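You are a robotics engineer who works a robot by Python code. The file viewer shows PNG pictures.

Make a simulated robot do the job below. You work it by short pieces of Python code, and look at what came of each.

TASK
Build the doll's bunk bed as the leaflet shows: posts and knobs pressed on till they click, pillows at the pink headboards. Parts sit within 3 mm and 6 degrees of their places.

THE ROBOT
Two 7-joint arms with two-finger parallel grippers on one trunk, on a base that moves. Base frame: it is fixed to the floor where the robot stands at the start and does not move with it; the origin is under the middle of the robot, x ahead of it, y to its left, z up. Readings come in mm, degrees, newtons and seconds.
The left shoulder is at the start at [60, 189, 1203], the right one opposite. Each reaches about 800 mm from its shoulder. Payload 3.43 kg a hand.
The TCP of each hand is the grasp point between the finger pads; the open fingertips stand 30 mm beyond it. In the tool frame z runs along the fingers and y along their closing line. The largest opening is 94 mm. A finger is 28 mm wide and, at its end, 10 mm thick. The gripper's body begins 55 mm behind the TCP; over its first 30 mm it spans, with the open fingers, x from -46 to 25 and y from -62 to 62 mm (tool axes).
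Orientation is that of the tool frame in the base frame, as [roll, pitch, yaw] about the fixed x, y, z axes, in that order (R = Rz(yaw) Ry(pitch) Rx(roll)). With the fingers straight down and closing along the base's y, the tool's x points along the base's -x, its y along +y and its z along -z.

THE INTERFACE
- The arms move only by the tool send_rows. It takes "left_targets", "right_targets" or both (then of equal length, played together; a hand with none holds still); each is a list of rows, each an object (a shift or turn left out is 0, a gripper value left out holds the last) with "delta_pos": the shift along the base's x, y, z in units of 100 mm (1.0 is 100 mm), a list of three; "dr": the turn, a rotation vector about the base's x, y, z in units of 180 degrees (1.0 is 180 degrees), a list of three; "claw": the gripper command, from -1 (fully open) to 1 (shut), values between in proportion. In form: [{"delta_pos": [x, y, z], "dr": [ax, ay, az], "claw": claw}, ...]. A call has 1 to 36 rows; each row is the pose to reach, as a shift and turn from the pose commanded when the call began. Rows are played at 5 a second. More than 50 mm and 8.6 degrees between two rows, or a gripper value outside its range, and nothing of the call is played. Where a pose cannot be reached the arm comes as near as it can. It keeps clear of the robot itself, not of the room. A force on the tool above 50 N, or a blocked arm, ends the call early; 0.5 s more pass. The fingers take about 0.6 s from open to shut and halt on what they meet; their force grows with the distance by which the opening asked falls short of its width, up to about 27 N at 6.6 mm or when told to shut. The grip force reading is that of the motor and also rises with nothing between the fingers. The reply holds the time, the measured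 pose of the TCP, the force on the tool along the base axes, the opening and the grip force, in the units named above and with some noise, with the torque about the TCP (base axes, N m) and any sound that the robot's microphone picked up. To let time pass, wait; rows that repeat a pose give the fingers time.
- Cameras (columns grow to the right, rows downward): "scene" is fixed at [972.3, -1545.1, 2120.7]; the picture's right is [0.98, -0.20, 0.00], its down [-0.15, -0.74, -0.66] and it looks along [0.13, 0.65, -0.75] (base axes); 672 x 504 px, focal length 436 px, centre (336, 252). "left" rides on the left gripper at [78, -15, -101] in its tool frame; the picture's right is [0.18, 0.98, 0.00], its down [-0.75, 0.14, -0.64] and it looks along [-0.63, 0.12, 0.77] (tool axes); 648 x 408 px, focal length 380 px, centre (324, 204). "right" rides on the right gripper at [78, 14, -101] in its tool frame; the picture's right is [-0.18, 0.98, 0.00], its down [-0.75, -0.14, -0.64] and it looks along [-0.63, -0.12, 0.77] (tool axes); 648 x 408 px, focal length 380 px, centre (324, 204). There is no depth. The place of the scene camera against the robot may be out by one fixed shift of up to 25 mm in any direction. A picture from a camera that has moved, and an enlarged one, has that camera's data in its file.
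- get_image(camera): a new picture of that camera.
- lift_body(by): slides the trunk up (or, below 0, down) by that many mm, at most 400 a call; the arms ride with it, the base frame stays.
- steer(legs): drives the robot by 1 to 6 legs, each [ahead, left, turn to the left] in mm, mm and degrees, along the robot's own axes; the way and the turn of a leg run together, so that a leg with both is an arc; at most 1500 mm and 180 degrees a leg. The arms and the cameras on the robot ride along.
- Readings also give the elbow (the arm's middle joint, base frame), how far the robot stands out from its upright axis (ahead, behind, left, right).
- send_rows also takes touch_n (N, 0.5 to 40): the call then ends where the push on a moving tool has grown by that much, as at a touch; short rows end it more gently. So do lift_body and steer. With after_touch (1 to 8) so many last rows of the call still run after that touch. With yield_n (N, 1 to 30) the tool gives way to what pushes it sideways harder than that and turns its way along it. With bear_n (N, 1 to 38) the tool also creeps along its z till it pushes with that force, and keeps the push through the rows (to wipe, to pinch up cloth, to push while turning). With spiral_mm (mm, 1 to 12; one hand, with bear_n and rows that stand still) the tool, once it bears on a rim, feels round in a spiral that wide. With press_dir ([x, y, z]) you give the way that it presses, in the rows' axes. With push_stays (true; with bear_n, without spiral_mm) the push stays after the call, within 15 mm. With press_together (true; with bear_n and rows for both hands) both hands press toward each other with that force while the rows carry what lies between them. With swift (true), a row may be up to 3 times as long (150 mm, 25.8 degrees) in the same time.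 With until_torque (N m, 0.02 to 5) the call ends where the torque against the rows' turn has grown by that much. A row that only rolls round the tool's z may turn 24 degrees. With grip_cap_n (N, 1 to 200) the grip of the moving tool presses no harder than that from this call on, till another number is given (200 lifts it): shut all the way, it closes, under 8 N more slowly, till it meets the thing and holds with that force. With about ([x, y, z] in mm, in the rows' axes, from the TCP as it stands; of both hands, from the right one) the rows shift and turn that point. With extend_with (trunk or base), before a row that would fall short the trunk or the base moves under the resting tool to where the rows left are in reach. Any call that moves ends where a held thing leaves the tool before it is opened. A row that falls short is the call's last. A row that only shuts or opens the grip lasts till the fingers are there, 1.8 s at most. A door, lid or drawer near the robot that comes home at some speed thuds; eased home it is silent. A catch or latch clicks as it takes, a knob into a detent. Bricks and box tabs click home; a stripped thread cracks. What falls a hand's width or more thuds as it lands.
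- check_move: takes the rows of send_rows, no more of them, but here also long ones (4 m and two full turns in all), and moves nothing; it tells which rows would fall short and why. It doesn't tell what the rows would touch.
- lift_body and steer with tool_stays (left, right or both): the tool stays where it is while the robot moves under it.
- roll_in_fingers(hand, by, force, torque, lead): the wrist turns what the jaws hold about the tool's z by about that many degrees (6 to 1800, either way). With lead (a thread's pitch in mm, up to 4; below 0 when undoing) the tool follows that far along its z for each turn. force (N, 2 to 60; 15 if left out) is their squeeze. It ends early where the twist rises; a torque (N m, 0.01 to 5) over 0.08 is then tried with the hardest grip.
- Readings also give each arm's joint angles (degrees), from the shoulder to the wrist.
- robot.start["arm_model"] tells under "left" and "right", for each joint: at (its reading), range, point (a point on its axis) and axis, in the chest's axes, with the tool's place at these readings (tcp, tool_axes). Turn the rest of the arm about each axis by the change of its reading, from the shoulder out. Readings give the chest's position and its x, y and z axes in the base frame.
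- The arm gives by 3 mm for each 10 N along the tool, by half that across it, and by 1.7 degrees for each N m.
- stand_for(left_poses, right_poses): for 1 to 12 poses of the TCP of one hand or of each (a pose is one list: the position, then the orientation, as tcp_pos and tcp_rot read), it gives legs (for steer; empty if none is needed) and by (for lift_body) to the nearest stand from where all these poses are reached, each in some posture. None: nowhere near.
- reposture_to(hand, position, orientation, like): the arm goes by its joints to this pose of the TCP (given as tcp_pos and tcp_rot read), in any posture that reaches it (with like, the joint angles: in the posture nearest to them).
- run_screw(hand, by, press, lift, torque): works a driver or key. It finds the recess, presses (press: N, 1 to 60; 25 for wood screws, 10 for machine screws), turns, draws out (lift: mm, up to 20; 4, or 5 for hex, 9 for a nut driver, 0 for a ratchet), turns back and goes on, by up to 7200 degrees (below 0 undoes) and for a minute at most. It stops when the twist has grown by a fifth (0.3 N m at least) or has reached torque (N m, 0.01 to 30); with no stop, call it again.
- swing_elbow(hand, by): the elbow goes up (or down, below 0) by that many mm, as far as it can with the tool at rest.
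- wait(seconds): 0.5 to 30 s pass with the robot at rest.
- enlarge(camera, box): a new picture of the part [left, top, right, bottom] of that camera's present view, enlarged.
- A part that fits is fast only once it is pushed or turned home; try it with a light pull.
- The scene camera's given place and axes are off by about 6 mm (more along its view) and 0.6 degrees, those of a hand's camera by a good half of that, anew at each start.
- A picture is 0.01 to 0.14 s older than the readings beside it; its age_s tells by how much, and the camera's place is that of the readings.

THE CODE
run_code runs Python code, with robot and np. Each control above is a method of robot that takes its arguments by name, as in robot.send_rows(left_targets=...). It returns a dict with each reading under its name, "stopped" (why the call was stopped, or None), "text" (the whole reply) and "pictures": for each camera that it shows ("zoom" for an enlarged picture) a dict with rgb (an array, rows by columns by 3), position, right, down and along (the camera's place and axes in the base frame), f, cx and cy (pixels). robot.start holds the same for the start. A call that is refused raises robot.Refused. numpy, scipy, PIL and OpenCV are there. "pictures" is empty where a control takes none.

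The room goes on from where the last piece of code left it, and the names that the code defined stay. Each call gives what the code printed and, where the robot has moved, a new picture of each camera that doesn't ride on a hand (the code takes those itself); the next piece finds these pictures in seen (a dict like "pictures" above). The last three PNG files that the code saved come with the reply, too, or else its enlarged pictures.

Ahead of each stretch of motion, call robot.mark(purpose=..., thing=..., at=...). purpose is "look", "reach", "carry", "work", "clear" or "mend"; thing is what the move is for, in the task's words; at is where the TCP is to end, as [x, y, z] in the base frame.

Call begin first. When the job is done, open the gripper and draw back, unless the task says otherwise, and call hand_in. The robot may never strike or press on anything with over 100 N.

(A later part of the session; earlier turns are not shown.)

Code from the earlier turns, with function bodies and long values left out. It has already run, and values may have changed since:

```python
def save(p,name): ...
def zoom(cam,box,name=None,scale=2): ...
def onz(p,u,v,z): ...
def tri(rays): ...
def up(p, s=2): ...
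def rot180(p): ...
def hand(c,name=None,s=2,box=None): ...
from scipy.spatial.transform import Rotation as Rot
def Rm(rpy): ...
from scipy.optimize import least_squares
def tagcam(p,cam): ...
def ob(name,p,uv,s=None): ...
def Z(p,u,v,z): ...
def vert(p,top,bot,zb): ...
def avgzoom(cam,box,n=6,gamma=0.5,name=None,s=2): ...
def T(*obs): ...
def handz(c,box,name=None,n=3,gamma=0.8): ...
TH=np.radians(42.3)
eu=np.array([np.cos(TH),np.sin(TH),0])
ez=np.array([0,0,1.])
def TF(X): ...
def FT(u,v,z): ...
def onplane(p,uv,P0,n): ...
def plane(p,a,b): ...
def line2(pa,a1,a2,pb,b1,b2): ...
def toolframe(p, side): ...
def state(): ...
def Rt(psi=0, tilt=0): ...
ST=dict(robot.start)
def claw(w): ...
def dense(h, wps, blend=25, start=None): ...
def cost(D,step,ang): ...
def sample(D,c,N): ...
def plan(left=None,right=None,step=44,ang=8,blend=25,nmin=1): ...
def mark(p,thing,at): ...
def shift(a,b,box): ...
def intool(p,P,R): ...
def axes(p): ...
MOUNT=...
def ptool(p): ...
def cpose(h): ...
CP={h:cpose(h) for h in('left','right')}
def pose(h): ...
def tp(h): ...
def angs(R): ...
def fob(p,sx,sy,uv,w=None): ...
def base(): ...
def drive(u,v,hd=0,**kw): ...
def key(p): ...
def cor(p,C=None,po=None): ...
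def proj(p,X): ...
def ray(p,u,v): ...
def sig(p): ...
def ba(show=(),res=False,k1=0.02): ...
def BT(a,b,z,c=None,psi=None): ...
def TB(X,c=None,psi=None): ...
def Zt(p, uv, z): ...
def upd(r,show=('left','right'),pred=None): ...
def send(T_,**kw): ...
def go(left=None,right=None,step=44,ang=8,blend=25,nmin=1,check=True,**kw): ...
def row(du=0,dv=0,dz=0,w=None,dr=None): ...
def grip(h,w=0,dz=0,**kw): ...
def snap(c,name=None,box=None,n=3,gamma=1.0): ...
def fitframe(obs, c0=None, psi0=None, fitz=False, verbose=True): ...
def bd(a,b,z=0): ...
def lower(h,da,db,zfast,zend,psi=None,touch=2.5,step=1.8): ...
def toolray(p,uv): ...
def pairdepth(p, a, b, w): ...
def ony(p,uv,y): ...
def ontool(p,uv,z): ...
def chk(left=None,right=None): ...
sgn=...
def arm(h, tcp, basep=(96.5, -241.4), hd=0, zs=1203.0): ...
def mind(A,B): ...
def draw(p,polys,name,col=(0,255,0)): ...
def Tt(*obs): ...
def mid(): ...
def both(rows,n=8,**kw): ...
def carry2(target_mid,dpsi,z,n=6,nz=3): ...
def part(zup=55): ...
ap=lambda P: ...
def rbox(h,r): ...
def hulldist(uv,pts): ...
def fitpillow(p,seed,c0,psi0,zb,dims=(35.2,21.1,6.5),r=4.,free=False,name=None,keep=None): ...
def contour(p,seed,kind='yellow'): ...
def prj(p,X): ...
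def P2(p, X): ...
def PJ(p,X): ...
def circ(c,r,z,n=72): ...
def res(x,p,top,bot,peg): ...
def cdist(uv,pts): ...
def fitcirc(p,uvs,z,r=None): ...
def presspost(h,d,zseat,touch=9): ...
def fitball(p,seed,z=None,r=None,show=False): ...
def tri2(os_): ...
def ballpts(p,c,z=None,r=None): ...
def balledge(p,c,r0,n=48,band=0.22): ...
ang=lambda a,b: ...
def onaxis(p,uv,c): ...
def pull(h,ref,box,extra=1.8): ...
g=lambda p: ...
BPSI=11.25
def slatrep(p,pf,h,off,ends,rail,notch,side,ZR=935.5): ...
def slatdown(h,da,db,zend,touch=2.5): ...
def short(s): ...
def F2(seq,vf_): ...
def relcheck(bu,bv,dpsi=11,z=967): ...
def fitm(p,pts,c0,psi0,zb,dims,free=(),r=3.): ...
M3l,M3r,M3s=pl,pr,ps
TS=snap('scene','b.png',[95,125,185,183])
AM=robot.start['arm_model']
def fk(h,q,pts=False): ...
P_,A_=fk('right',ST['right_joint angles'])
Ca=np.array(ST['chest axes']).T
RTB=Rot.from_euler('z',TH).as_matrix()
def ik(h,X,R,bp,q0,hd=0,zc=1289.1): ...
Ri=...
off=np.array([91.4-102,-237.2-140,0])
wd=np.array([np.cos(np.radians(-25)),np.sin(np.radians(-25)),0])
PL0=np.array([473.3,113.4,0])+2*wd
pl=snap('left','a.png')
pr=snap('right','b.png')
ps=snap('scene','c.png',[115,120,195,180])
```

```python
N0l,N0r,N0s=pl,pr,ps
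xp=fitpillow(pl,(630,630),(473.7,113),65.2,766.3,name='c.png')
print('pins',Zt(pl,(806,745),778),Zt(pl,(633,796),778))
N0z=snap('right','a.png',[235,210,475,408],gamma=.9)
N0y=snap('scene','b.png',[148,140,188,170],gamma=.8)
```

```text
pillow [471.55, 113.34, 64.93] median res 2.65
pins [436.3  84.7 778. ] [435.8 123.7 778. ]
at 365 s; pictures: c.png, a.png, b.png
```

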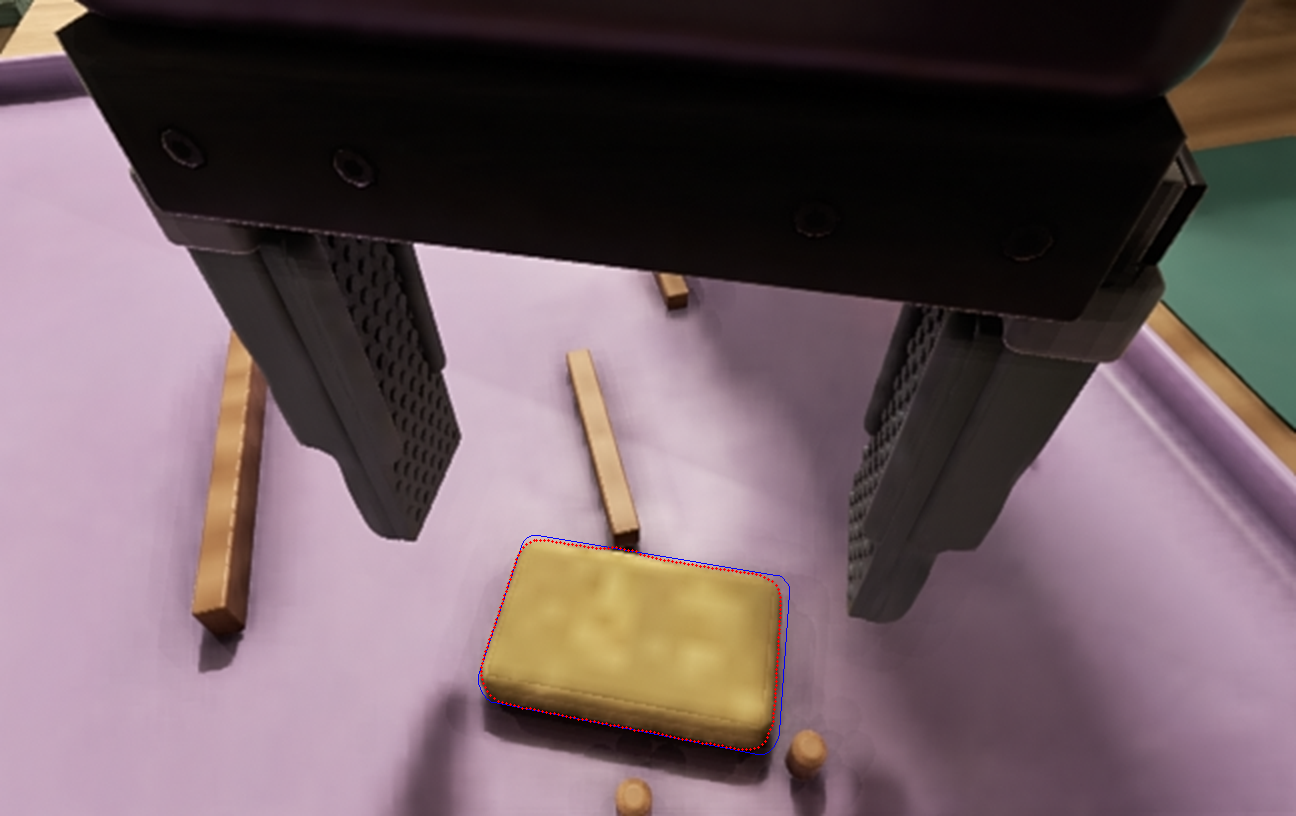

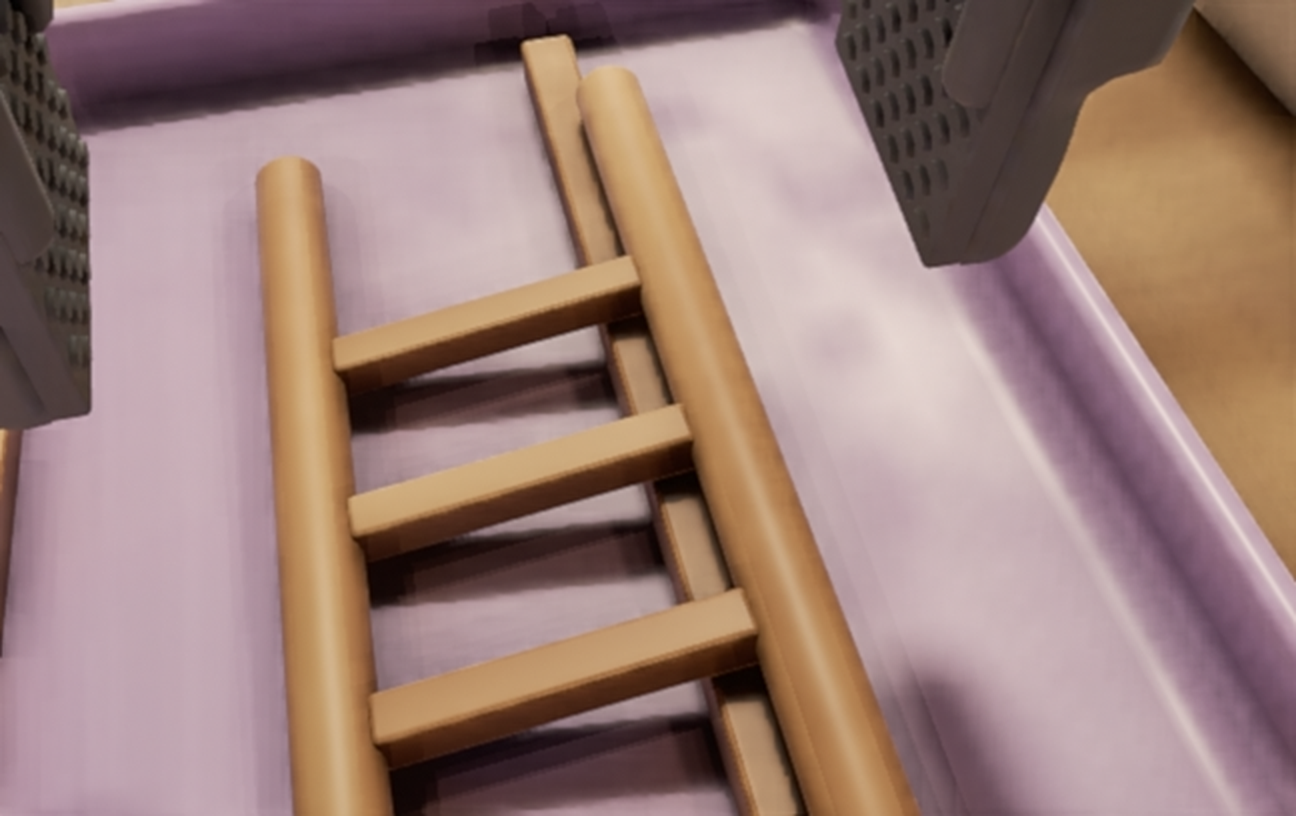

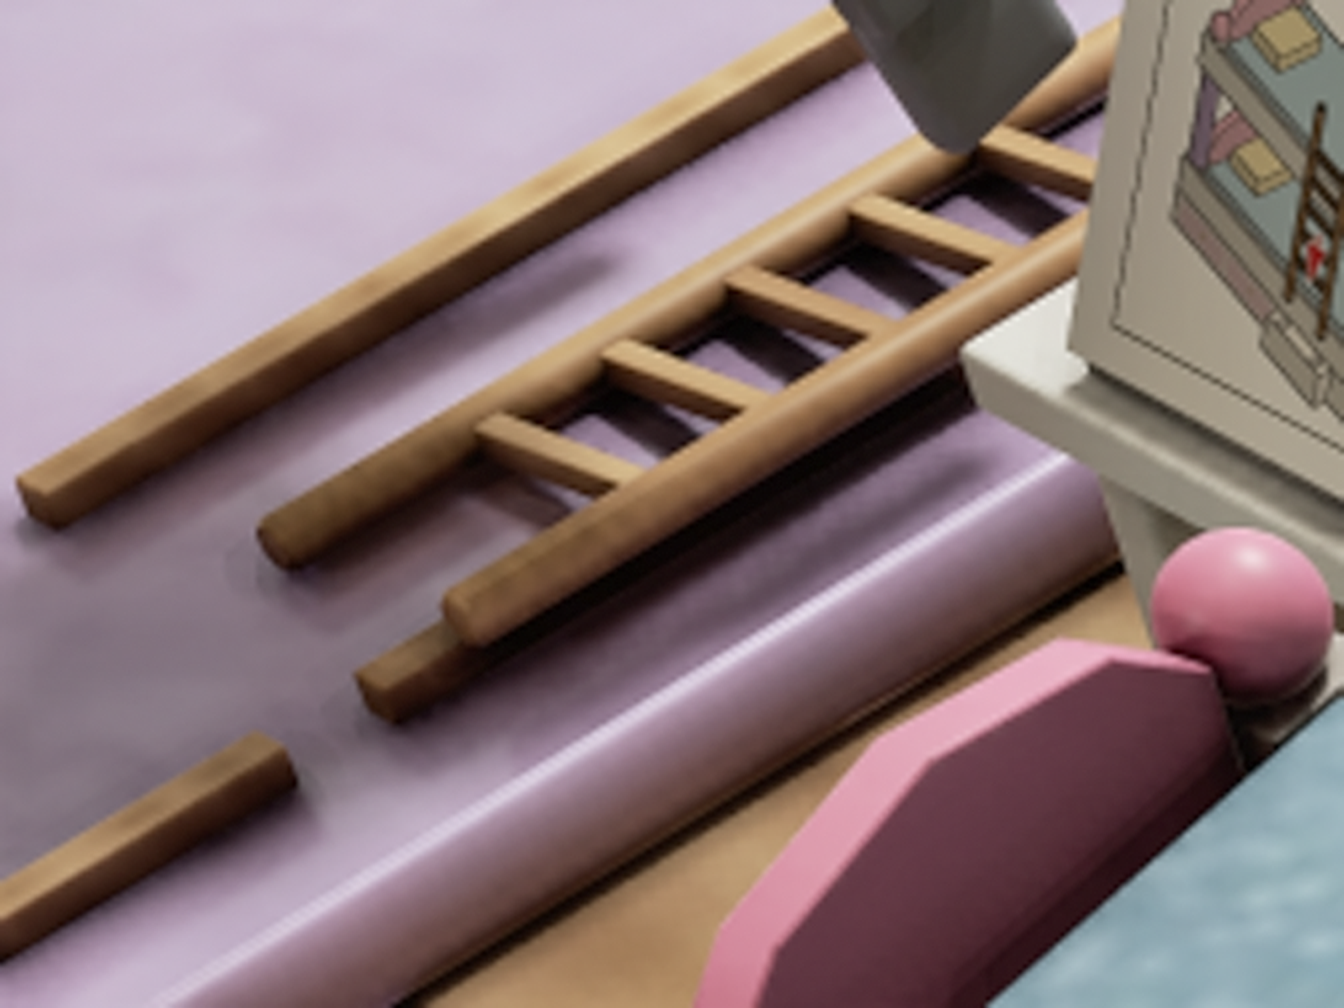

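```python
for zb in(766.3,764,762,760): fitpillow(pl,(630,630),(473.7,113),65.2,zb)
fitpillow(pl,(630,630),(473.7,113),65.2,766.3,free=True)
def linedist(p,uv,A,d):
    o,r_=ray(cor(p,None,{}),*uv);o=TF(o);r_=TF(r_);n=np.cross(r_,d);return (A-o)@n/np.linalg.norm(n)
EL=[(257,182),(266,380),(278,580),(293,810)];EL2=[(322,178),(332,330),(352,490),(372,685),(392,810)]
ER=[(579,95),(622,245),(682,400),(744,585),(803,810)];ER2=[(640,85),(740,345),(830,580),(916,810)]
def lad(x):
    R=Rot.from_euler('zx',[x[3],x[4]],degrees=True).as_matrix();return np.array(x[:3]),R
def endtop(p,A,d,r):
    return None
def f(x):
    C,R=lad(x);d=R[:,0];res=[]
    for pts,s,k in((EL,1,1),(EL2,1,-1),(ER,-1,1),(ER2,-1,-1)):
        A=C+R[:,1]*25*s
        res+=[abs(linedist(N0z,uv,A,d))-x[5] for uv in pts]
    # far end: top of the end face
    for uv,s in(((289,157),1),((609,67),-1)):
        X=C+R[:,1]*25*s+np.array([0,0,x[5]])
        res.append((proj(cor(N0z,None,{}),FT(*X))-uv)[1]/10)
    return res
s=least_squares(f,[786,4.5,774,0,-7,4.7]);print(np.round(s.x,2),np.round(s.fun,2))
C,R=lad(s.x);print('rails',C+25*R[:,1],C-25*R[:,1])
for uv in[(334,342),(338,371),(350,502),(355,538),(370,698),(376,744)]: print('rung',Zt(N0z,uv,(C+21*R[:,1])[2]+3))
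for uv,z in[((277,545),769),((460,622),775)]: print('near end',Zt(N0y,uv,z))
for uv in[(490,422),(615,349),(738,277),(862,205),(990,134)]: print('rung',Zt(N0y,uv,772.5))
```

```text
pillow [471.55, 113.34, 64.93] median res 2.65
pillow [472.64, 114.01, 64.96] median res 1.61
pillow [473.29, 113.76, 65.06] median res 0.5
pillow [474.04, 113.56, 65.05] median res 1.01
pillow [470.63, 114.36, 65.02, 34.06, 20.32, 8.29, 6.34] median res 0.36
[784.    4.  773.7  -0.2  -8.9   4.7] [-0.1  0.2  0.1 -0.1  0.3 -0.5 -0.1 -0.2  0.5 -0.2  0.6 -0.5 -0.7  0.7
 -0.1  0.   0.1 -0.1  0.  -0. ]
rails [784.1  28.7 769.8] [783.9 -20.7 777.5]
rung [747.7  24.4 773.4]
rung [742.8  24.3 773.4]
rung [722.8  24.5 773.4]
rung [717.9  24.4 773.4]
rung [698.3  24.6 773.4]
rung [693.3  24.5 773.4]
near end [608.4  28.9 769. ]
near end [608.7 -19.  775. ]
rung [647.2  23.4 772.5]
rung [672.   23.2 772.5]
rung [696.6  23.1 772.5]
rung [721.7  22.8 772.5]
rung [747.2  21.7 772.5]
at 365 s; pictures: none, as the robot has not moved
```

```python
Ru=lambda a:Rot.from_rotvec(eu*np.radians(a)).as_matrix()
RG=Ru(-3)@Rt(-0.2,13);A_=np.array([TF(RG[:,i]) for i in range(3)]).T
low=A_@np.array([12.5,41,30]);print(low,A_@np.array([12.5,-41,30]))
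zT=765.1-low[2]
t_=(773.7-zT)/A_[2,2];GR_=np.array([714,4.1,773.7])-t_*A_[:,2];print('grasp',GR_,t_)
GL_=np.array([473.3,113.8,798.3])+2*wd
mark('reach','upper pillow and ladder',GR_)
r=go(left=[(GL_+[0,0,25],Rt(-25),82),(GL_,Rt(-25),80)],right=[(GR_+[0,0,30],RG,72),(GR_+[0,0,5],RG,70)],step=20,blend=10)
r=go(right=[(GR_+[0,0,-2.5],RG,70)],step=1.6,touch_n=2)
pl=snap('left','a.png');pr=snap('right','b.png',[150,130,500,350])
```

```text
[ -5.3  39.3 -34.1] [ -5.6 -42.6 -29.9]
grasp [708.1   5.5 799.2] 26.254878634347545
t=367.3 stopped= 
left: T[475.6 112.8 798.1] (meas[ 0.4 -0.1 -0.1]) ang[0.05, 0.16, -24.96] w79.9 g0.0 F[-0.1  0.6  0.5] M[0.0, 0.0, -0.01]
right: T[708.1   4.5 803.6] (meas[ 0.  -0.7 -0.5]) ang[-3.05, -13.13, 0.2] w70.2 g0.0 F[-0.3  0.7  0.5] M[0.01, -0.01, 0.02]
t=369.0 stopped=stopped in row 6 (right hand): the force on the tool changed by as much as was asked; the commanded pose now l 
right: T[707.7   5.9 799.1] (meas[-0.5  0.1  0. ]) ang[-2.88, -13.04, 0.78] w70.3 g0.1 F[-0.1 -0.3  0.3] M[0.02, -0.02, 0.0]
at 369 s; pictures: scene, a.png, b.png
```

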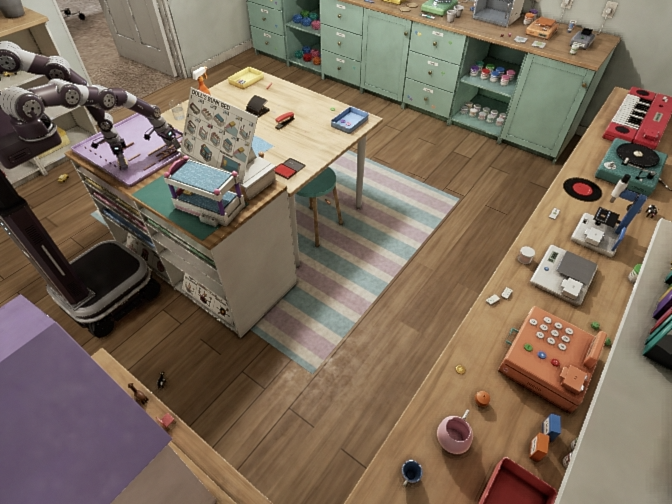

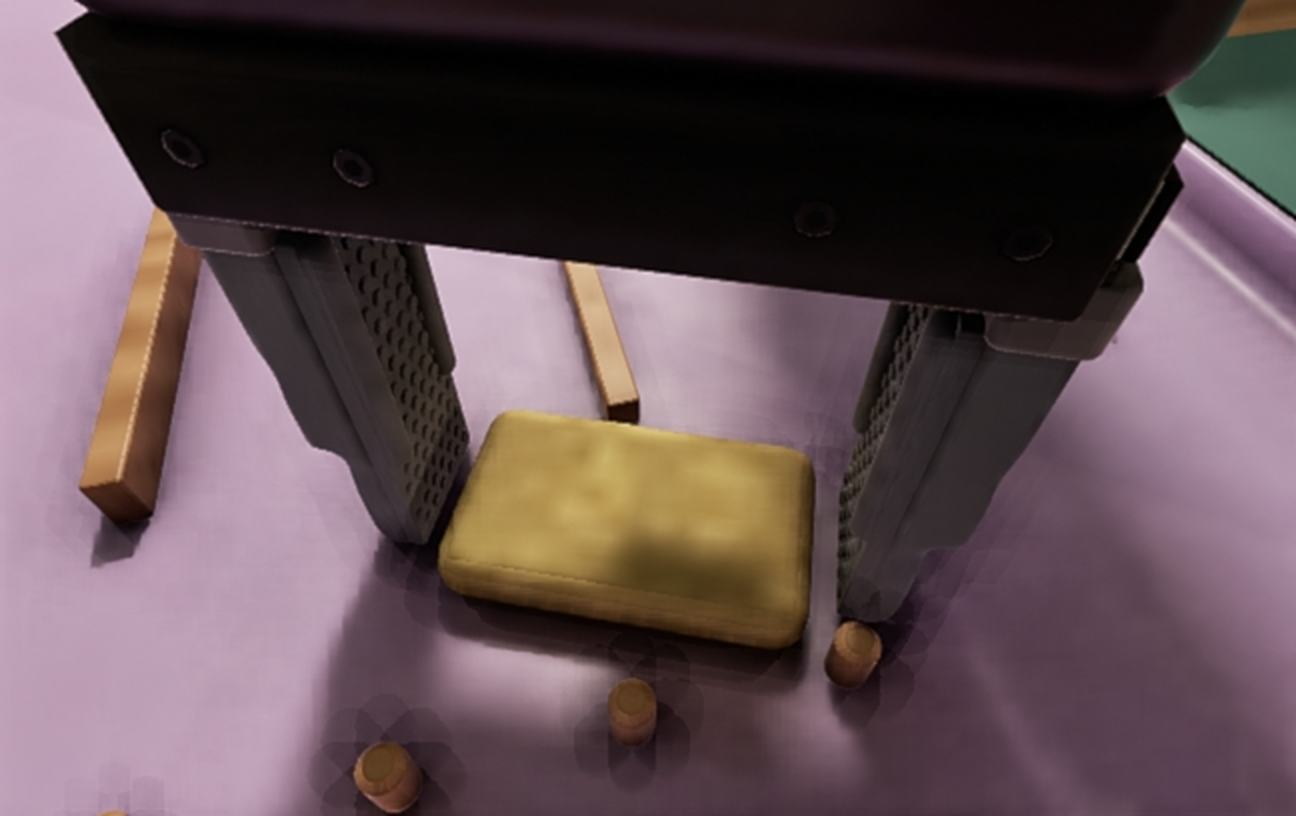

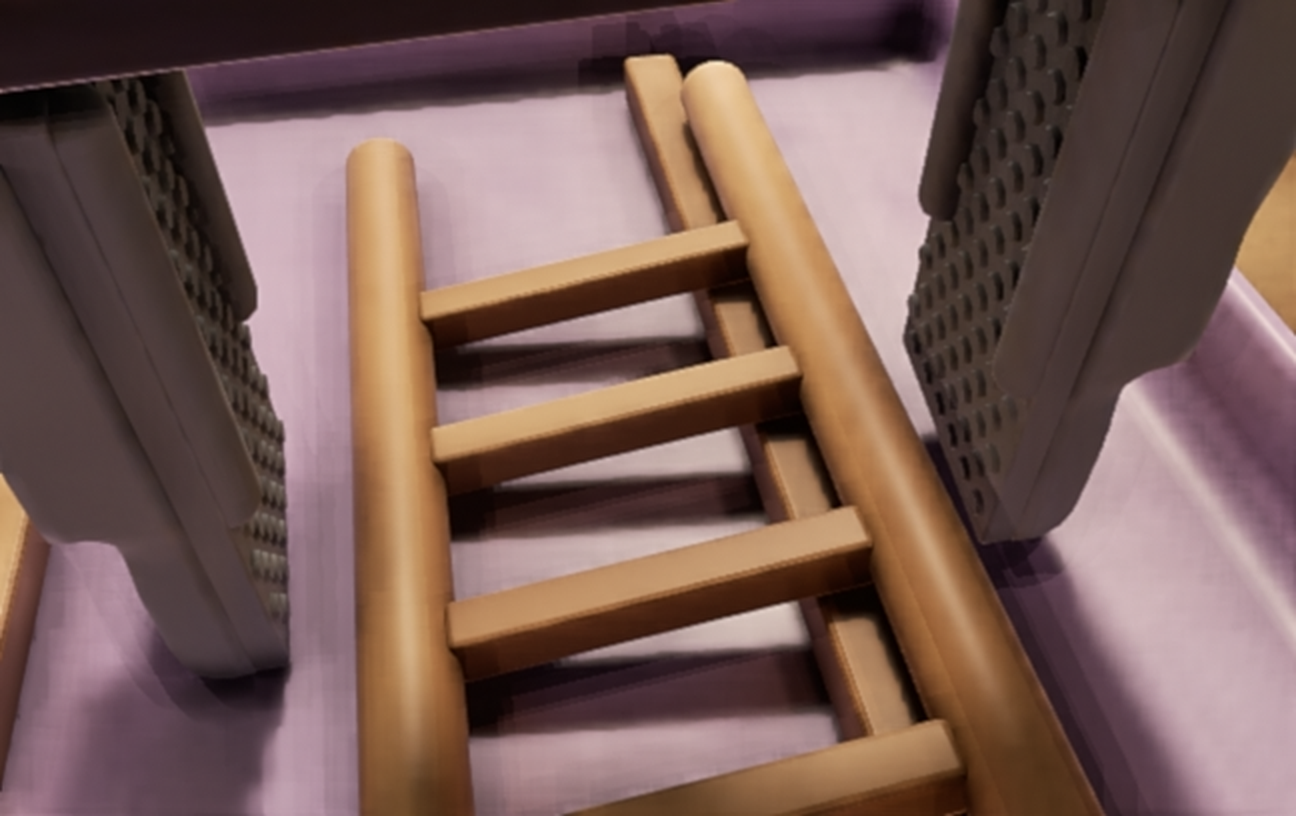

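```python
N1r=pr
mark('reach','upper pillow and ladder',tp('right'))
r=send({'left_targets':[row(w=0)],'right_targets':[row(w=0)]},grip_cap_n=20)
pl=snap('left','a.png');pr=snap('right','b.png',[150,130,500,350])
```

```text
t=370.6 stopped= {'left_mean force': [0.32, 0.1, 0.29], 'right_mean force': [0.11, 0.03, 0.42]}
left: T[476.  113.  798.2] (meas[0.3 0.3 0.2]) ang[-0.09, 0.2, -24.99] w68.9 g16.4 F[0.4 0.6 0.9] M[0.04, -0.01, 0.0]
right: T[708.    5.8 799.1] (meas[ 0.5 -0.  -0. ]) ang[-3.33, -12.91, 0.75] w58.4 g16.3 F[-1.1  0.   0.2] M[0.01, 0.03, -0.02]
at 371 s; pictures: scene, a.png, b.png
```

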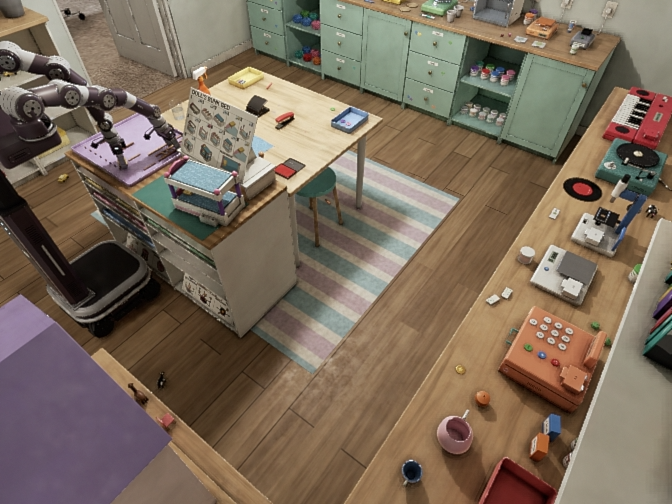

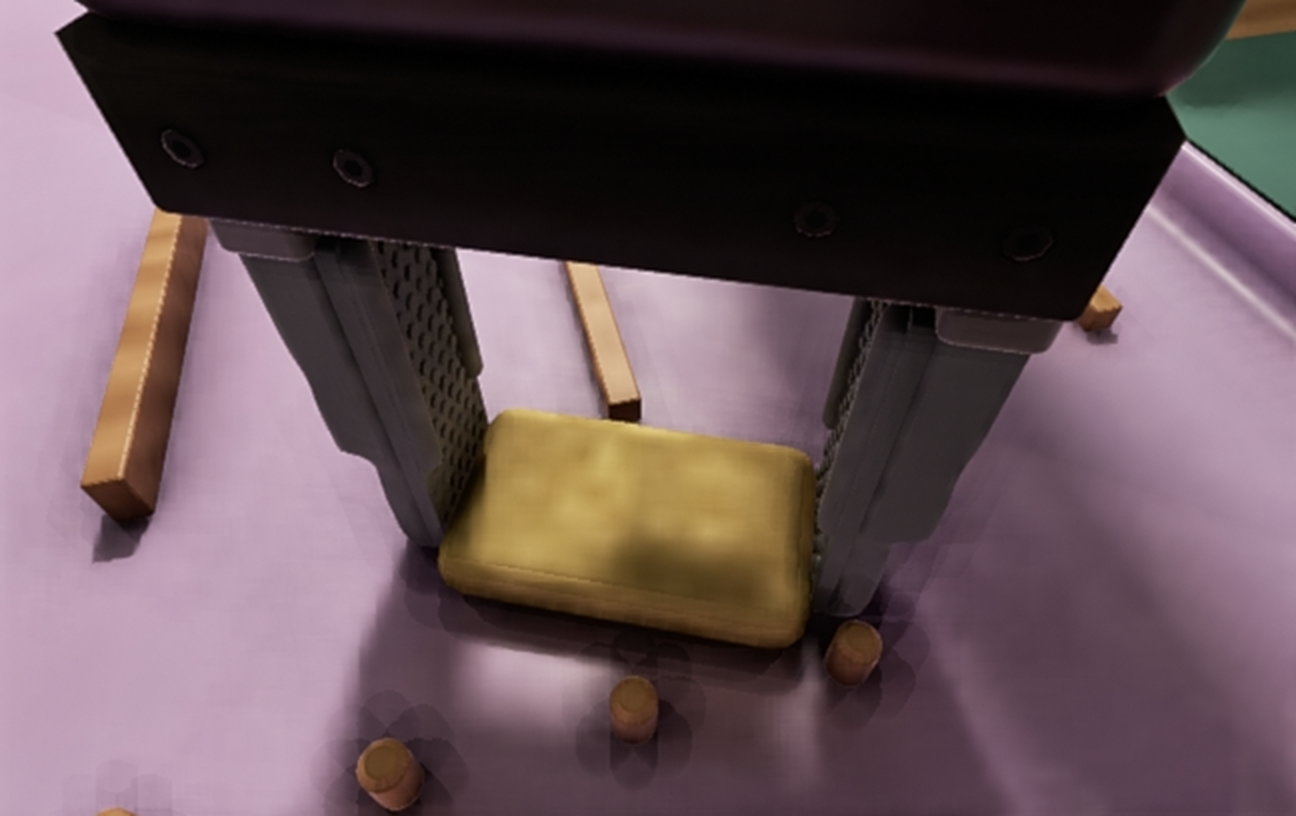

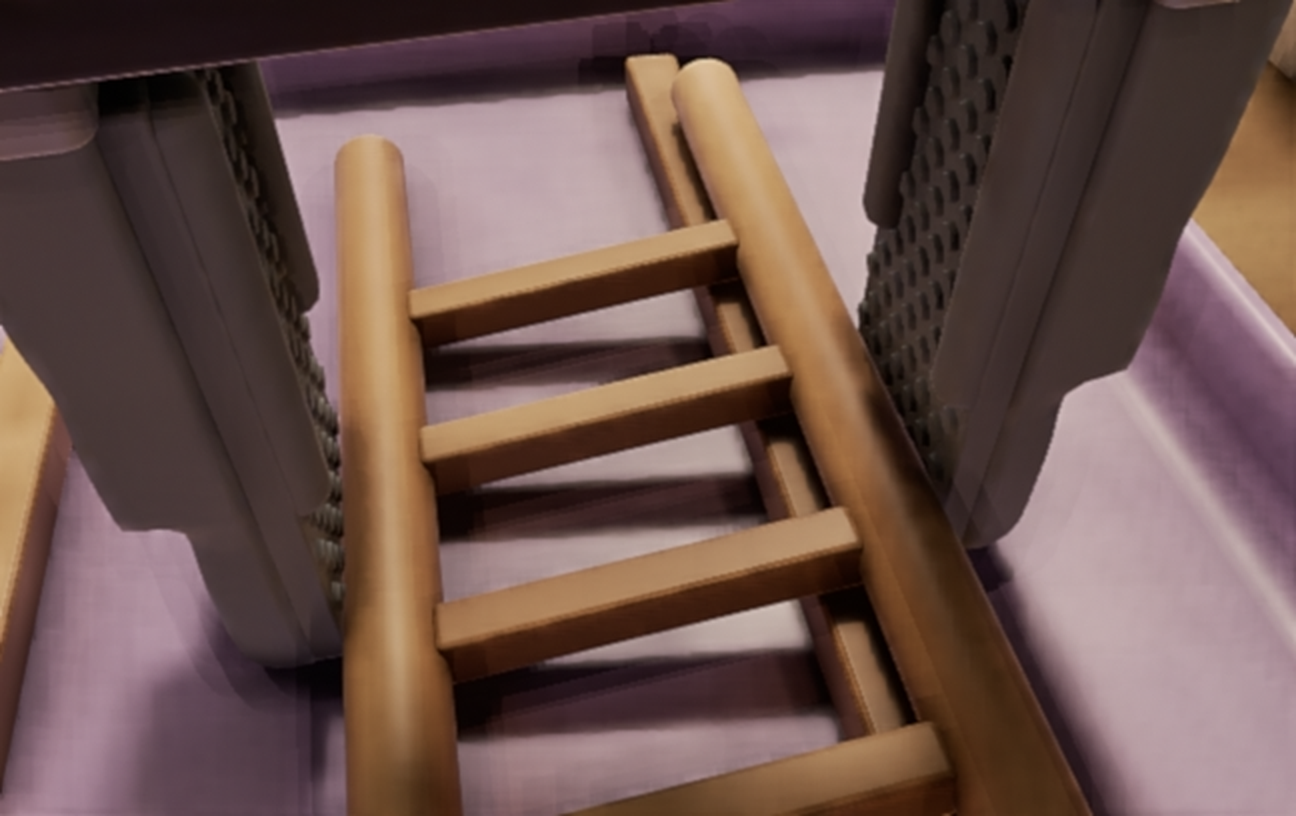

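```python
N2l,N2r=pl,pr
def ptl(p,X):
    # tool point -> pixel, for a picture taken from a hand
    m,A=MOUNT[p['cam']];d=A.T@(np.array(X)-m);return np.array([p['cx']+p['f']*d[0]/d[2],p['cy']+p['f']*d[1]/d[2]])
def ladR(x): return Rot.from_euler('xyz',x[3:6],degrees=True).as_matrix()
def fitlad(p,edges,ends,x0,r=4.7,prior=None):
    # ladder in tool axes: origin midway between the feet, x up the ladder, y across
    def f(x):
        C=x[:3];R=ladR(x);d=R[:,0];res=[]
        for s,pts in edges:
            A=C+R[:,1]*25*s
            for uv in pts:
                o,r_=toolray(p,uv);n=np.cross(r_,d);res.append((abs((A-o)@n/np.linalg.norm(n))-r)/.15)
        th=np.linspace(0,2*np.pi,90)
        for s,uv in ends:
            rim=np.array([ptl(p,C+R@np.array([0,25*s+(r-.3)*np.cos(t),(r-.3)*np.sin(t)])) for t in th]);k=rim[:,1].argmin()
            res.append((rim[k,1]-uv[1])/2)
        if prior is not None: res+=list((x-prior[0])/prior[1])
        return res
    s=least_squares(f,x0,loss='soft_l1');print('ladder',np.round(s.x,2),'res',np.round(s.fun,1));return s.x
P_,R_=CP['right'];Cw=FT(784,4+1.4,773.8);dx=R_.T@FT(-1,0,0);dy=R_.T@FT(0,np.cos(np.radians(8.9)),-np.sin(np.radians(8.9)))
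print(R_.T@(Cw-P_),Rot.from_matrix(np.array([dx,dy,np.cross(dx,dy)]).T).as_euler('xyz',degrees=True))
x0=np.r_[R_.T@(Cw-P_),Rot.from_matrix(np.array([dx,dy,np.cross(dx,dy)]).T).as_euler('xyz',degrees=True)]
E_=[(1,[(335,165),(338,290),(343,700),(345,810),(404,160),(411,280),(440,590),(461,810)]),(-1,[(672,95),(712,210),(780,340),(846,505),(932,715),(737,80),(800,205),(1020,660),(1090,810)])]
LX=fitlad(N2r,E_,[(1,(369,135)),(-1,(703,59))],x0,prior=(x0,np.array([3,3,1.5,2,2,2])))
```

```text
[-68.4   1.   41.7] [ 5.7 12.9  0. ]
ladder [-69.8   0.3  41.9   6.   13.4  -0.2] res [ 0.3 -0.4  0.8  0.6  2.3 -1.   0.3  1.1  0.9  6.7 -4.4 -2.7 -2.1 -0.1
  0.8 -2.  -3.8 -0.2  0.3 -0.4 -0.2  0.1  0.1  0.2 -0.1]
at 371 s; pictures: none, as the robot has not moved
```

```python
from scipy.interpolate import PchipInterpolator
def ladpose(a,b,zfoot,LX,c=None,psi=None,dyaw=0):
    s=np.radians((BPSI if psi is None else psi)+dyaw);ea=FT(np.cos(s),np.sin(s),0);RL=np.array([ez,np.cross(ea,ez),ea]).T
    R=RL@ladR(LX).T;P=FT(*BT(a,b,zfoot,c,psi))-R@LX[:3];return TF(P),R
bp,hd=base();offd=np.r_[bp-np.array([95,-237]),0]
Pe,Re=ladpose(-165,-59.5,825,LX);print(Pe,angs(Re))
zc=ST['chest position'][2]
qe,e,pts=ik('right',Pe+offd,Re,bp,np.array([85,94,28,85,-95,-83,153.]),hd,zc);print(np.round(qe),e,np.round(pts[5]))
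qn=np.array(ST['right_joint angles'])
def wq(W,q567,q0):
    Rb=Rot.from_euler('z',hd,degrees=True).as_matrix();Wc=Rb.T@(np.array(W)-[bp[0],bp[1],zc])
    s=least_squares(lambda q:np.r_[fk('right',np.r_[q,q567],True)[2][5]-Wc,q[2]-.33*q[3]],q0);return np.r_[s.x,q567]
q1,_,_=ik('right',tp('right')+[-3,0,55],CP['right'][1],bp,qn,hd,zc)
K=[qn,q1,wq((540,5,1110),[-3,5,14],q1[:4]),wq((420,-70,1120),[-8,-30,35],q1[:4]),wq((300,-170,1075),[-38,-58,85],q1[:4]),wq((195,-215,1005),[-78,-78,135],qe[:4]),qe]
print(np.round(K))
Rb=Rot.from_euler('z',hd,degrees=True).as_matrix()
def fkT(q):
    P,A,pts=fk('right',q,True);return Rb@P+[bp[0],bp[1],zc],RTB@Rb@A,pts@Rb.T+[bp[0],bp[1],zc]
ip=PchipInterpolator([0,.8,1.8,2.8,3.8,4.8,5.6],np.array(K))
e0=tp('right')-fkT(qn)[0];print('fk err',e0)
WR=[(tp('right')+[0,0,22],CP['right'][1])]+[(fkT(ip(t))[0]+e0*(1-t/5.6),fkT(ip(t))[1]) for t in np.linspace(.8,5.6,25)]
WL=[(tp('left')+[0,0,40],CP['left'][1]),((480,118,930),Rt(-50)),((490,110,1010),Rt(-72)),((500,55,1016),Rt(-78.75))]
T_=plan(WL,WR,40,7.6,15);print(len(T_['right_targets']));print(robot.check_move(**T_)['text'][:500])
def rowpose(h,r_):
    P,R=pose(h);return TF(P+np.array(r_['delta_pos'])*100),Rot.from_rotvec(np.array(r_['dr'])*np.pi).as_matrix()@R
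HANDPTS=np.array([[x,y,z] for x in(-46,25) for y in(-62,62) for z in(-55,-100)]+[[100,0,-100],[78,30,-120],[78,-30,-120],[0,45,30],[0,-45,30],[0,0,-170],[0,0,-220]])
LADPTS=np.array([LX[:3]+ladR(LX)@[x,y,0] for x in(0,176) for y in(-30,30)])
for i,(a,b) in enumerate(zip(T_['left_targets'],T_['right_targets'])):
    Pl,Rl=rowpose('left',a);Pr,Rr=rowpose('right',b)
    A=np.array([Pl+TF(Rl@p) for p in HANDPTS]);Ld=np.array([Pr+TF(Rr@p) for p in LADPTS]);B=np.vstack([[Pr+TF(Rr@p) for p in HANDPTS],Ld])
    print(i,np.round(Pl),np.round(Pr),'gap',round(np.linalg.norm(A[:,None]-B,axis=2).min()),'lad zmin',round(Ld[:,2].min()),'umax',round(Ld[:,0].max()),'vmin',round(B[:,1].min()),'zmin',round(B[:,2].min()))
```

```text
[ 345.6 -561.7  902.6] [  -0.7   76.6 -175.4]
[ 93.  87.  32.  96. -89. -74. 144.] 0.0 [ 152. -204.  950.]
[[ -7. 102.   6.  28.  -9.  32.  14.]
 [ -7.  85.  14.  43. -11.  26.  17.]
 [ -8.  55.  28.  85.  -3.   5.  14.]
 [  5.  45.  36. 109.  -8. -30.  35.]
 [ 41.  57.  38. 115. -38. -58.  85.]
 [ 78.  74.  35. 105. -78. -78. 135.]
 [ 93.  87.  32.  96. -89. -74. 144.]]
fk err [-0.9  1.2 -3.4]
32
every row is in reach
0 [476. 113. 804.] [708.   6. 821.] gap 100 lad zmin 791 umax 785 vmin -53 zmin 789
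1 [476. 113. 815.] [698.   8. 857.] gap 92 lad zmin 827 umax 775 vmin -52 zmin 826
2 [476. 113. 827.] [665.  11. 878.] gap 68 lad zmin 845 umax 741 vmin -50 zmin 845
3 [476. 113. 838.] [628.  13. 891.] gap 43 lad zmin 858 umax 704 vmin -51 zmin 858
4 [476. 113. 846.] [590.  11. 901.] gap 19 lad zmin 866 umax 666 vmin -54 zmin 866
5 [477. 114. 853.] [552.   5. 906.] gap 39 lad zmin 871 umax 628 vmin -62 zmin 871
6 [477. 114. 861.] [519. -13. 910.] gap 17 lad zmin 879 umax 598 vmin -84 zmin 878
7 [477. 115. 869.] [502. -29. 916.] gap 3 lad zmin 889 umax 585 vmin -105 zmin 882
8 [478. 115. 877.] [493. -43. 920.] gap 16 lad zmin 895 umax 578 vmin -122 zmin 885
9 [478. 115. 885.] [490. -56. 924.] gap 31 lad zmin 894 umax 575 vmin -137 zmin 887
10 [478. 116. 892.] [486. -70. 926.] gap 48 lad zmin 893 umax 571 vmin -152 zmin 886
11 [479. 116. 900.] [481. -83. 925.] gap 65 lad zmin 892 umax 564 vmin -165 zmin 883
12 [479. 117. 908.] [472. -94. 922.] gap 74 lad zmin 890 umax 552 vmin -176 zmin 878
13 [479. 117. 916.] [ 463. -104.  919.] gap 79 lad zmin 883 umax 540 vmin -184 zmin 873
14 [480. 117. 923.] [ 453. -111.  916.] gap 83 lad zmin 875 umax 525 vmin -189 zmin 869
15 [480. 117. 931.] [ 444. -117.  914.] gap 87 lad zmin 867 umax 512 vmin -191 zmin 865
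16 [481. 117. 939.] [ 436. -122.  912.] gap 90 lad zmin 860 umax 498 vmin -191 zmin 860
17 [482. 116. 947.] [ 428. -126.  911.] gap 94 lad zmin 854 umax 485 vmin -189 zmin 854
18 [483. 116. 954.] [ 422. -128.  911.] gap 98 lad zmin 849 umax 474 vmin -198 zmin 849
19 [484. 115. 962.] [ 418. -132.  913.] gap 103 lad zmin 846 umax 464 vmin -210 zmin 846
20 [485. 114. 970.] [ 416. -136.  915.] gap 111 lad zmin 843 umax 458 vmin -220 zmin 843
21 [486. 113. 977.] [ 414. -140.  918.] gap 121 lad zmin 842 umax 459 vmin -229 zmin 842
22 [487. 112. 985.] [ 414. -145.  923.] gap 124 lad zmin 843 umax 461 vmin -238 zmin 843
23 [488. 112. 993.] [ 413. -150.  927.] gap 128 lad zmin 845 umax 462 vmin -246 zmin 845
24 [ 489.  111. 1000.] [ 411. -157.  932.] gap 135 lad zmin 848 umax 461 vmin -253 zmin 848
25 [ 490.  108. 1006.] [ 409. -163.  937.] gap 142 lad zmin 852 umax 457 vmin -259 zmin 852
26 [ 492.  100. 1011.] [ 405. -170.  942.] gap 148 lad zmin 856 umax 450 vmin -264 zmin 856
27 [ 494.   89. 1012.] [ 400. -177.  946.] gap 152 lad zmin 861 umax 440 vmin -267 zmin 861
28 [ 496.   78. 1014.] [ 389. -184.  945.] gap 160 lad zmin 863 umax 425 vmin -269 zmin 863
29 [ 498.   67. 1015.] [ 372. -188.  935.] gap 172 lad zmin 855 umax 404 vmin -266 zmin 855
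30 [ 499.   59. 1016.] [ 356. -187.  915.] gap 182 lad zmin 837 umax 388 vmin -260 zmin 837
31 [ 500.   55. 1016.] [ 351. -185.  903.] gap 185 lad zmin 825 umax 381 vmin -257 zmin 825
at 371 s; pictures: scene
```

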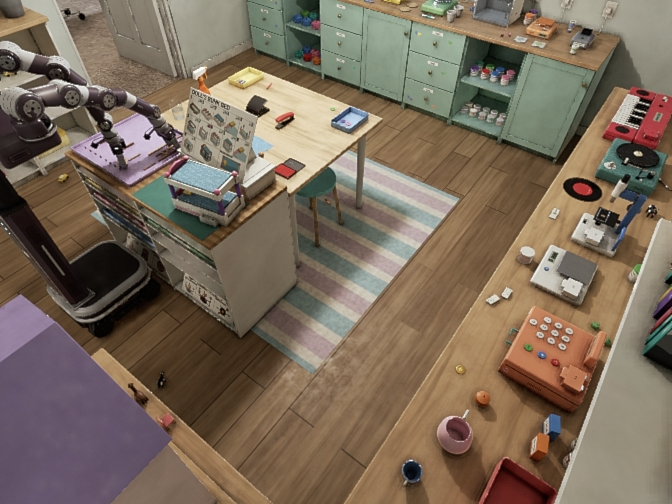

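```python
K=[qn,q1,wq((560,-45,1115),[-4,8,16],q1[:4]),wq((430,-130,1125),[-14,-30,38],q1[:4]),wq((300,-195,1070),[-44,-58,88],q1[:4]),wq((198,-215,1000),[-77,-74,132],qe[:4]),qe]
ip=PchipInterpolator([0,.8,1.8,2.8,3.8,4.8,5.5],np.array(K))
WR=[(tp('right')+[0,0,22],CP['right'][1])]+[(fkT(ip(t))[0]+e0*(1-t/5.5),fkT(ip(t))[1]) for t in np.linspace(.8,5.5,25)]
TR=plan(None,WR,38,7.8,15)['right_targets'];TR=[row(0,0,6)]+TR
WL=[(tp('left')+[0,0,45],CP['left'][1]),((470,128,940),Rt(-52)),((470,130,1016),Rt(-78.75))]
TL=[row(0,0,6)]+plan(WL,None,30,7,20)['left_targets'];TL+= [TL[-1]]*(len(TR)-len(TL))
T_={'left_targets':TL,'right_targets':TR};print(len(TR));print(robot.check_move(**T_)['text'][:500])
def boxpts(x,y,z,n=4): return [[a,b,c] for a in np.linspace(*x,n) for b in np.linspace(*y,n+1) for c in np.linspace(*z,n)]
HANDPTS=np.array(boxpts((-46,30),(-62,62),(-55,-125))+boxpts((55,105),(-35,35),(-80,-135),2)+boxpts((-14,14),(-50,50),(-55,30),3)+boxpts((-45,45),(-45,45),(-125,-250),3))
LADPTS=np.array([LX[:3]+ladR(LX)@[x,y,0] for x in np.linspace(0,176,8) for y in(-30,30)])
for i,(a,b) in enumerate(zip(T_['left_targets'],T_['right_targets'])):
    Pl,Rl=rowpose('left',a);Pr,Rr=rowpose('right',b)
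    A=Pl+HANDPTS@(RTB.T@Rl).T;Ld=Pr+LADPTS@(RTB.T@Rr).T;B=np.vstack([Pr+HANDPTS@(RTB.T@Rr).T,Ld])
    m=B[:,1]<-85;leaf=(675+(B[m,2]-829)*.564-B[m,0]).min() if m.any() else 999
    print(i,np.round(Pl),np.round(Pr),'gap',round(np.linalg.norm(A[:,None]-B,axis=2).min()),'leaflet',round(leaf),'vmin',round(B[:,1].min()),'zmin',round(B[:,2].min()))
```

```text
31
every row is in reach
Traceback (most recent call last):
  File "code232", line 12, in <module>
    Pl,Rl=rowpose('left',a);Pr,Rr=rowpose('right',b)
          ~~~~~~~^^^^^^^^^^
  File "code231", line 25, in rowpose
    P,R=pose(h);return TF(P+np.array(r_['delta_pos'])*100),Rot.from_rotvec(np.array(r_['dr'])*np.pi).as_matrix()@R
                                                                                    ~~^^^^^^
KeyError: 'dr'
at 371 s; pictures: scene
```

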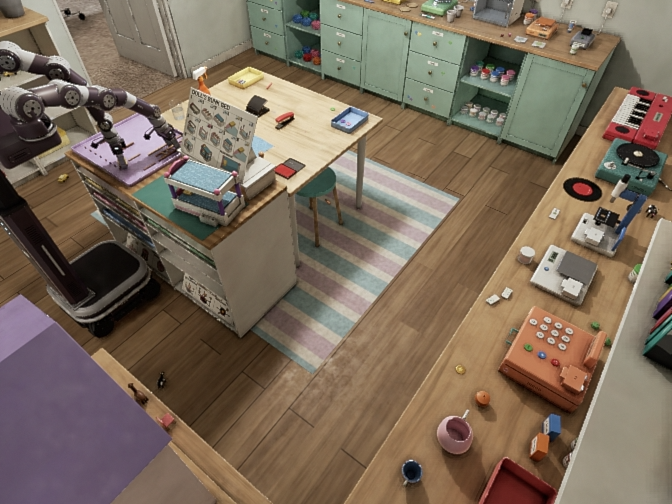

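```python
TL[0]['dr']=[0,0,0];TR[0]['dr']=[0,0,0]
for i,(a,b) in enumerate(zip(T_['left_targets'],T_['right_targets'])):
    Pl,Rl=rowpose('left',a);Pr,Rr=rowpose('right',b)
    A=Pl+HANDPTS@(RTB.T@Rl).T;Ld=Pr+LADPTS@(RTB.T@Rr).T;B=np.vstack([Pr+HANDPTS@(RTB.T@Rr).T,Ld])
    m=B[:,1]<-85;leaf=(675+(B[m,2]-829)*.564-B[m,0]).min() if m.any() else 999
    print(i,np.round(Pl),np.round(Pr),'gap',round(np.linalg.norm(A[:,None]-B,axis=2).min()),'leaflet',round(leaf),'vmin',round(B[:,1].min()),'zmin',round(B[:,2].min()),a.get('claw'),b.get('claw'))
```

```text
0 [476. 113. 804.] [708.   6. 805.] gap 73 leaflet 999 vmin -53 zmin 770 None None
1 [476. 113. 814.] [708.   6. 820.] gap 73 leaflet 999 vmin -53 zmin 784 1.0 1.0
2 [476. 114. 842.] [700.   6. 856.] gap 67 leaflet 999 vmin -53 zmin 821 1.0 1.0
3 [475. 117. 866.] [673.  -4. 879.] gap 55 leaflet 999 vmin -66 zmin 845 1.0 1.0
4 [473. 120. 890.] [642. -18. 894.] gap 49 leaflet 999 vmin -83 zmin 861 1.0 1.0
5 [472. 124. 914.] [610. -34. 905.] gap 45 leaflet 82 vmin -102 zmin 871 1.0 1.0
6 [470. 127. 938.] [578. -52. 911.] gap 50 leaflet 59 vmin -122 zmin 877 1.0 1.0
7 [470. 128. 957.] [550. -75. 917.] gap 65 leaflet 95 vmin -148 zmin 882 1.0 1.0
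8 [470. 129. 976.] [533. -93. 923.] gap 79 leaflet 97 vmin -169 zmin 886 1.0 1.0
9 [470. 129. 995.] [ 523. -108.  929.] gap 93 leaflet 113 vmin -185 zmin 889 1.0 1.0
10 [ 470.  130. 1009.] [ 517. -122.  935.] gap 106 leaflet 126 vmin -200 zmin 891 1.0 1.0
11 [ 470.  130. 1016.] [ 511. -135.  937.] gap 116 leaflet 137 vmin -213 zmin 890 1.0 1.0
12 [ 470.  130. 1016.] [ 502. -146.  935.] gap 122 leaflet 148 vmin -223 zmin 886 1.0 1.0
13 [ 470.  130. 1016.] [ 491. -152.  932.] gap 127 leaflet 160 vmin -228 zmin 880 1.0 1.0
14 [ 470.  130. 1016.] [ 479. -156.  928.] gap 132 leaflet 172 vmin -231 zmin 875 1.0 1.0
15 [ 470.  130. 1016.] [ 468. -158.  924.] gap 137 leaflet 184 vmin -236 zmin 870 1.0 1.0
16 [ 470.  130. 1016.] [ 457. -158.  920.] gap 143 leaflet 196 vmin -239 zmin 867 1.0 1.0
17 [ 470.  130. 1016.] [ 447. -158.  918.] gap 149 leaflet 207 vmin -239 zmin 862 1.0 1.0
18 [ 470.  130. 1016.] [ 438. -157.  917.] gap 153 leaflet 217 vmin -249 zmin 855 1.0 1.0
19 [ 470.  130. 1016.] [ 431. -157.  917.] gap 160 leaflet 226 vmin -258 zmin 849 1.0 1.0
20 [ 470.  130. 1016.] [ 425. -158.  918.] gap 165 leaflet 234 vmin -266 zmin 845 1.0 1.0
21 [ 470.  130. 1016.] [ 421. -160.  920.] gap 169 leaflet 241 vmin -273 zmin 843 1.0 1.0
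22 [ 470.  130. 1016.] [ 417. -162.  922.] gap 171 leaflet 246 vmin -278 zmin 841 1.0 1.0
23 [ 470.  130. 1016.] [ 413. -165.  924.] gap 175 leaflet 251 vmin -282 zmin 841 1.0 1.0
24 [ 470.  130. 1016.] [ 408. -168.  927.] gap 178 leaflet 256 vmin -284 zmin 842 1.0 1.0
25 [ 470.  130. 1016.] [ 403. -171.  929.] gap 184 leaflet 262 vmin -284 zmin 843 1.0 1.0
26 [ 470.  130. 1016.] [ 395. -175.  930.] gap 193 leaflet 268 vmin -282 zmin 844 1.0 1.0
27 [ 470.  130. 1016.] [ 384. -177.  927.] gap 204 leaflet 276 vmin -277 zmin 843 1.0 1.0
28 [ 470.  130. 1016.] [ 370. -179.  920.] gap 219 leaflet 284 vmin -268 zmin 838 1.0 1.0
29 [ 470.  130. 1016.] [ 358. -183.  910.] gap 233 leaflet 289 vmin -261 zmin 831 1.0 1.0
30 [ 470.  130. 1016.] [ 351. -185.  903.] gap 242 leaflet 292 vmin -259 zmin 825 1.0 1.0
at 371 s; pictures: none, as the robot has not moved
```

```python
S_=snap('scene','a.png',[0,230,340,504])
S0_=snap('scene',None,None)
sc=S0_['rgb'].shape[1]/672
for z in(600,800,1000,1200):
    print(z,[np.round(Zt(S0_,(x*sc,y*sc),z))[:2] for x,y in[(100,348),(265,504),(20,297),(170,440)]])
print('cow',Zt(S0_,(161*sc,384*sc),0))
# dresser foot in the right hand's earlier picture
print(Zt(M3r,(1056,355),0))
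```

```text
600 [array([-188., -573.]), array([ -198., -1450.]), array([-249.,  -87.]), array([ -249., -1066.])]
800 [array([-204., -737.]), array([ -213., -1497.]), array([-257., -315.]), array([ -257., -1164.])]
1000 [array([-221., -900.]), array([ -228., -1545.]), array([-266., -544.]), array([ -266., -1262.])]
1200 [array([ -237., -1064.]), array([ -243., -1592.]), array([-274., -772.]), array([ -274., -1361.])]
cow [ -72.1 -512.9    0. ]
[ -228.7 -1439.1     0. ]
at 371 s; pictures: a.png
```

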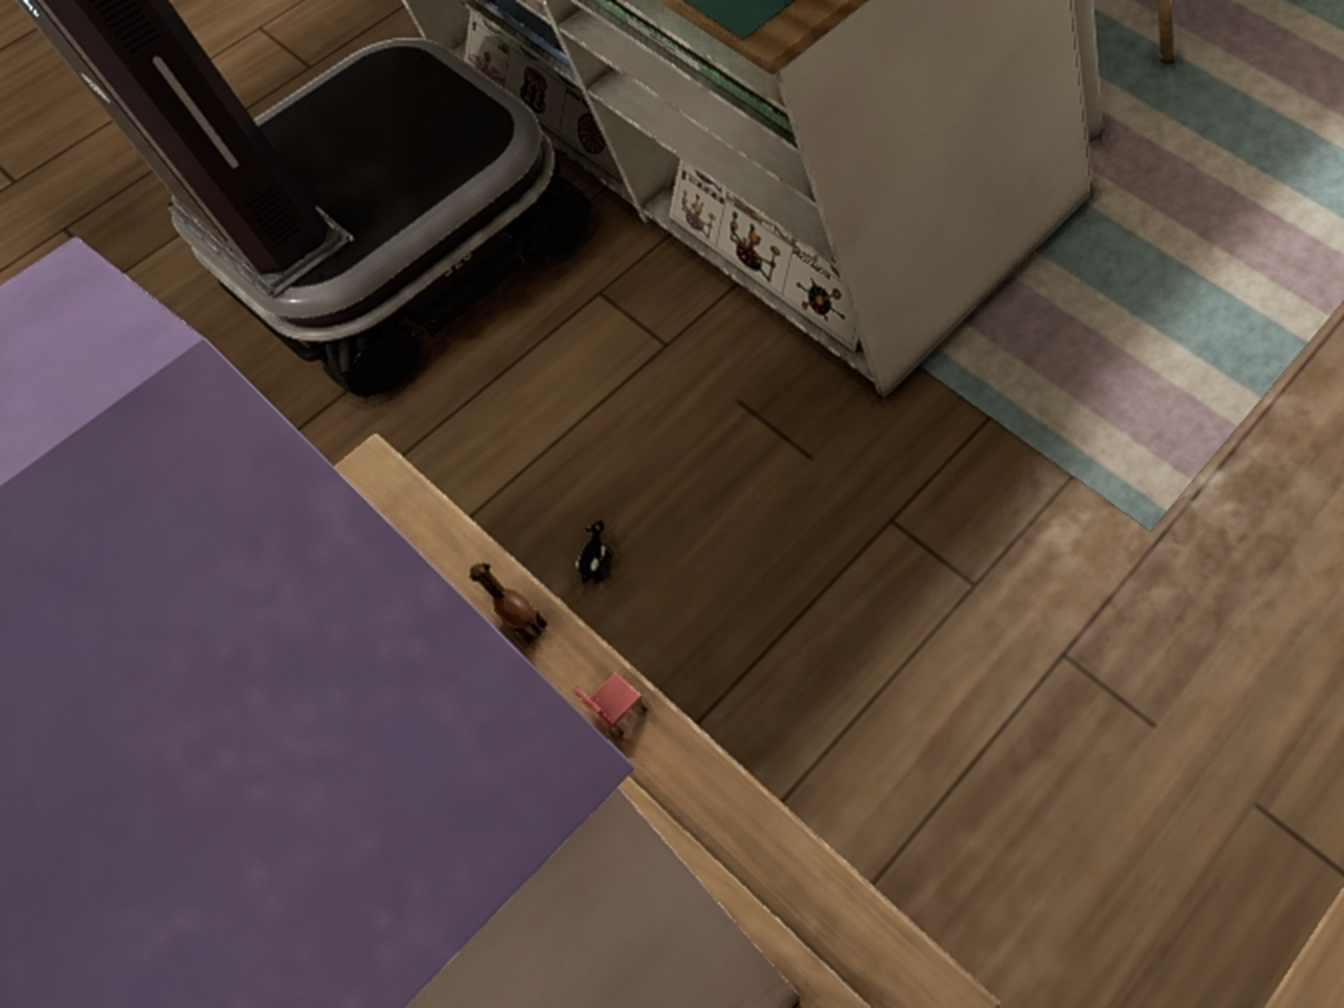

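```python
mark('carry','upper pillow and ladder',(351,-185,903))
r=send(T_)
print(ST['right_joint angles'],ST['left_joint angles'],ST['right_elbow'],ST['stands out'])
pl=snap('left','a.png');pr=snap('right','b.png',[150,130,500,350]);ps=snap('scene','c.png',[60,90,260,240])
```

```text
t=377.7 stopped= 
left: T[ 469.4  129.4 1015.8] (meas[-0.1 -0.1 -0. ]) ang[-0.11, -0.11, -78.66] w68.9 g16.3 F[0.2 0.5 0.3] M[-0.01, 0.01, 0.04]
right: T[ 351.4 -184.9  902.7] (meas[0. 0. 0.]) ang[-1.48, 76.34, -176.08] w58.4 g15.9 F[-0.5 -0.4 -0.5] M[-0.04, 0.03, 0.01]
[92.4, 87.1, 31.7, 96.3, -88.1, -74.7, 143.9] [-32.6, 28.9, 38.8, 90.6, 0.5, 21.6, -46.8] [328.3, -143.8, 1195.4] [425.0, 247.0, 277.0, 538.0]
at 378 s; pictures: scene, a.png, b.png, c.png
```

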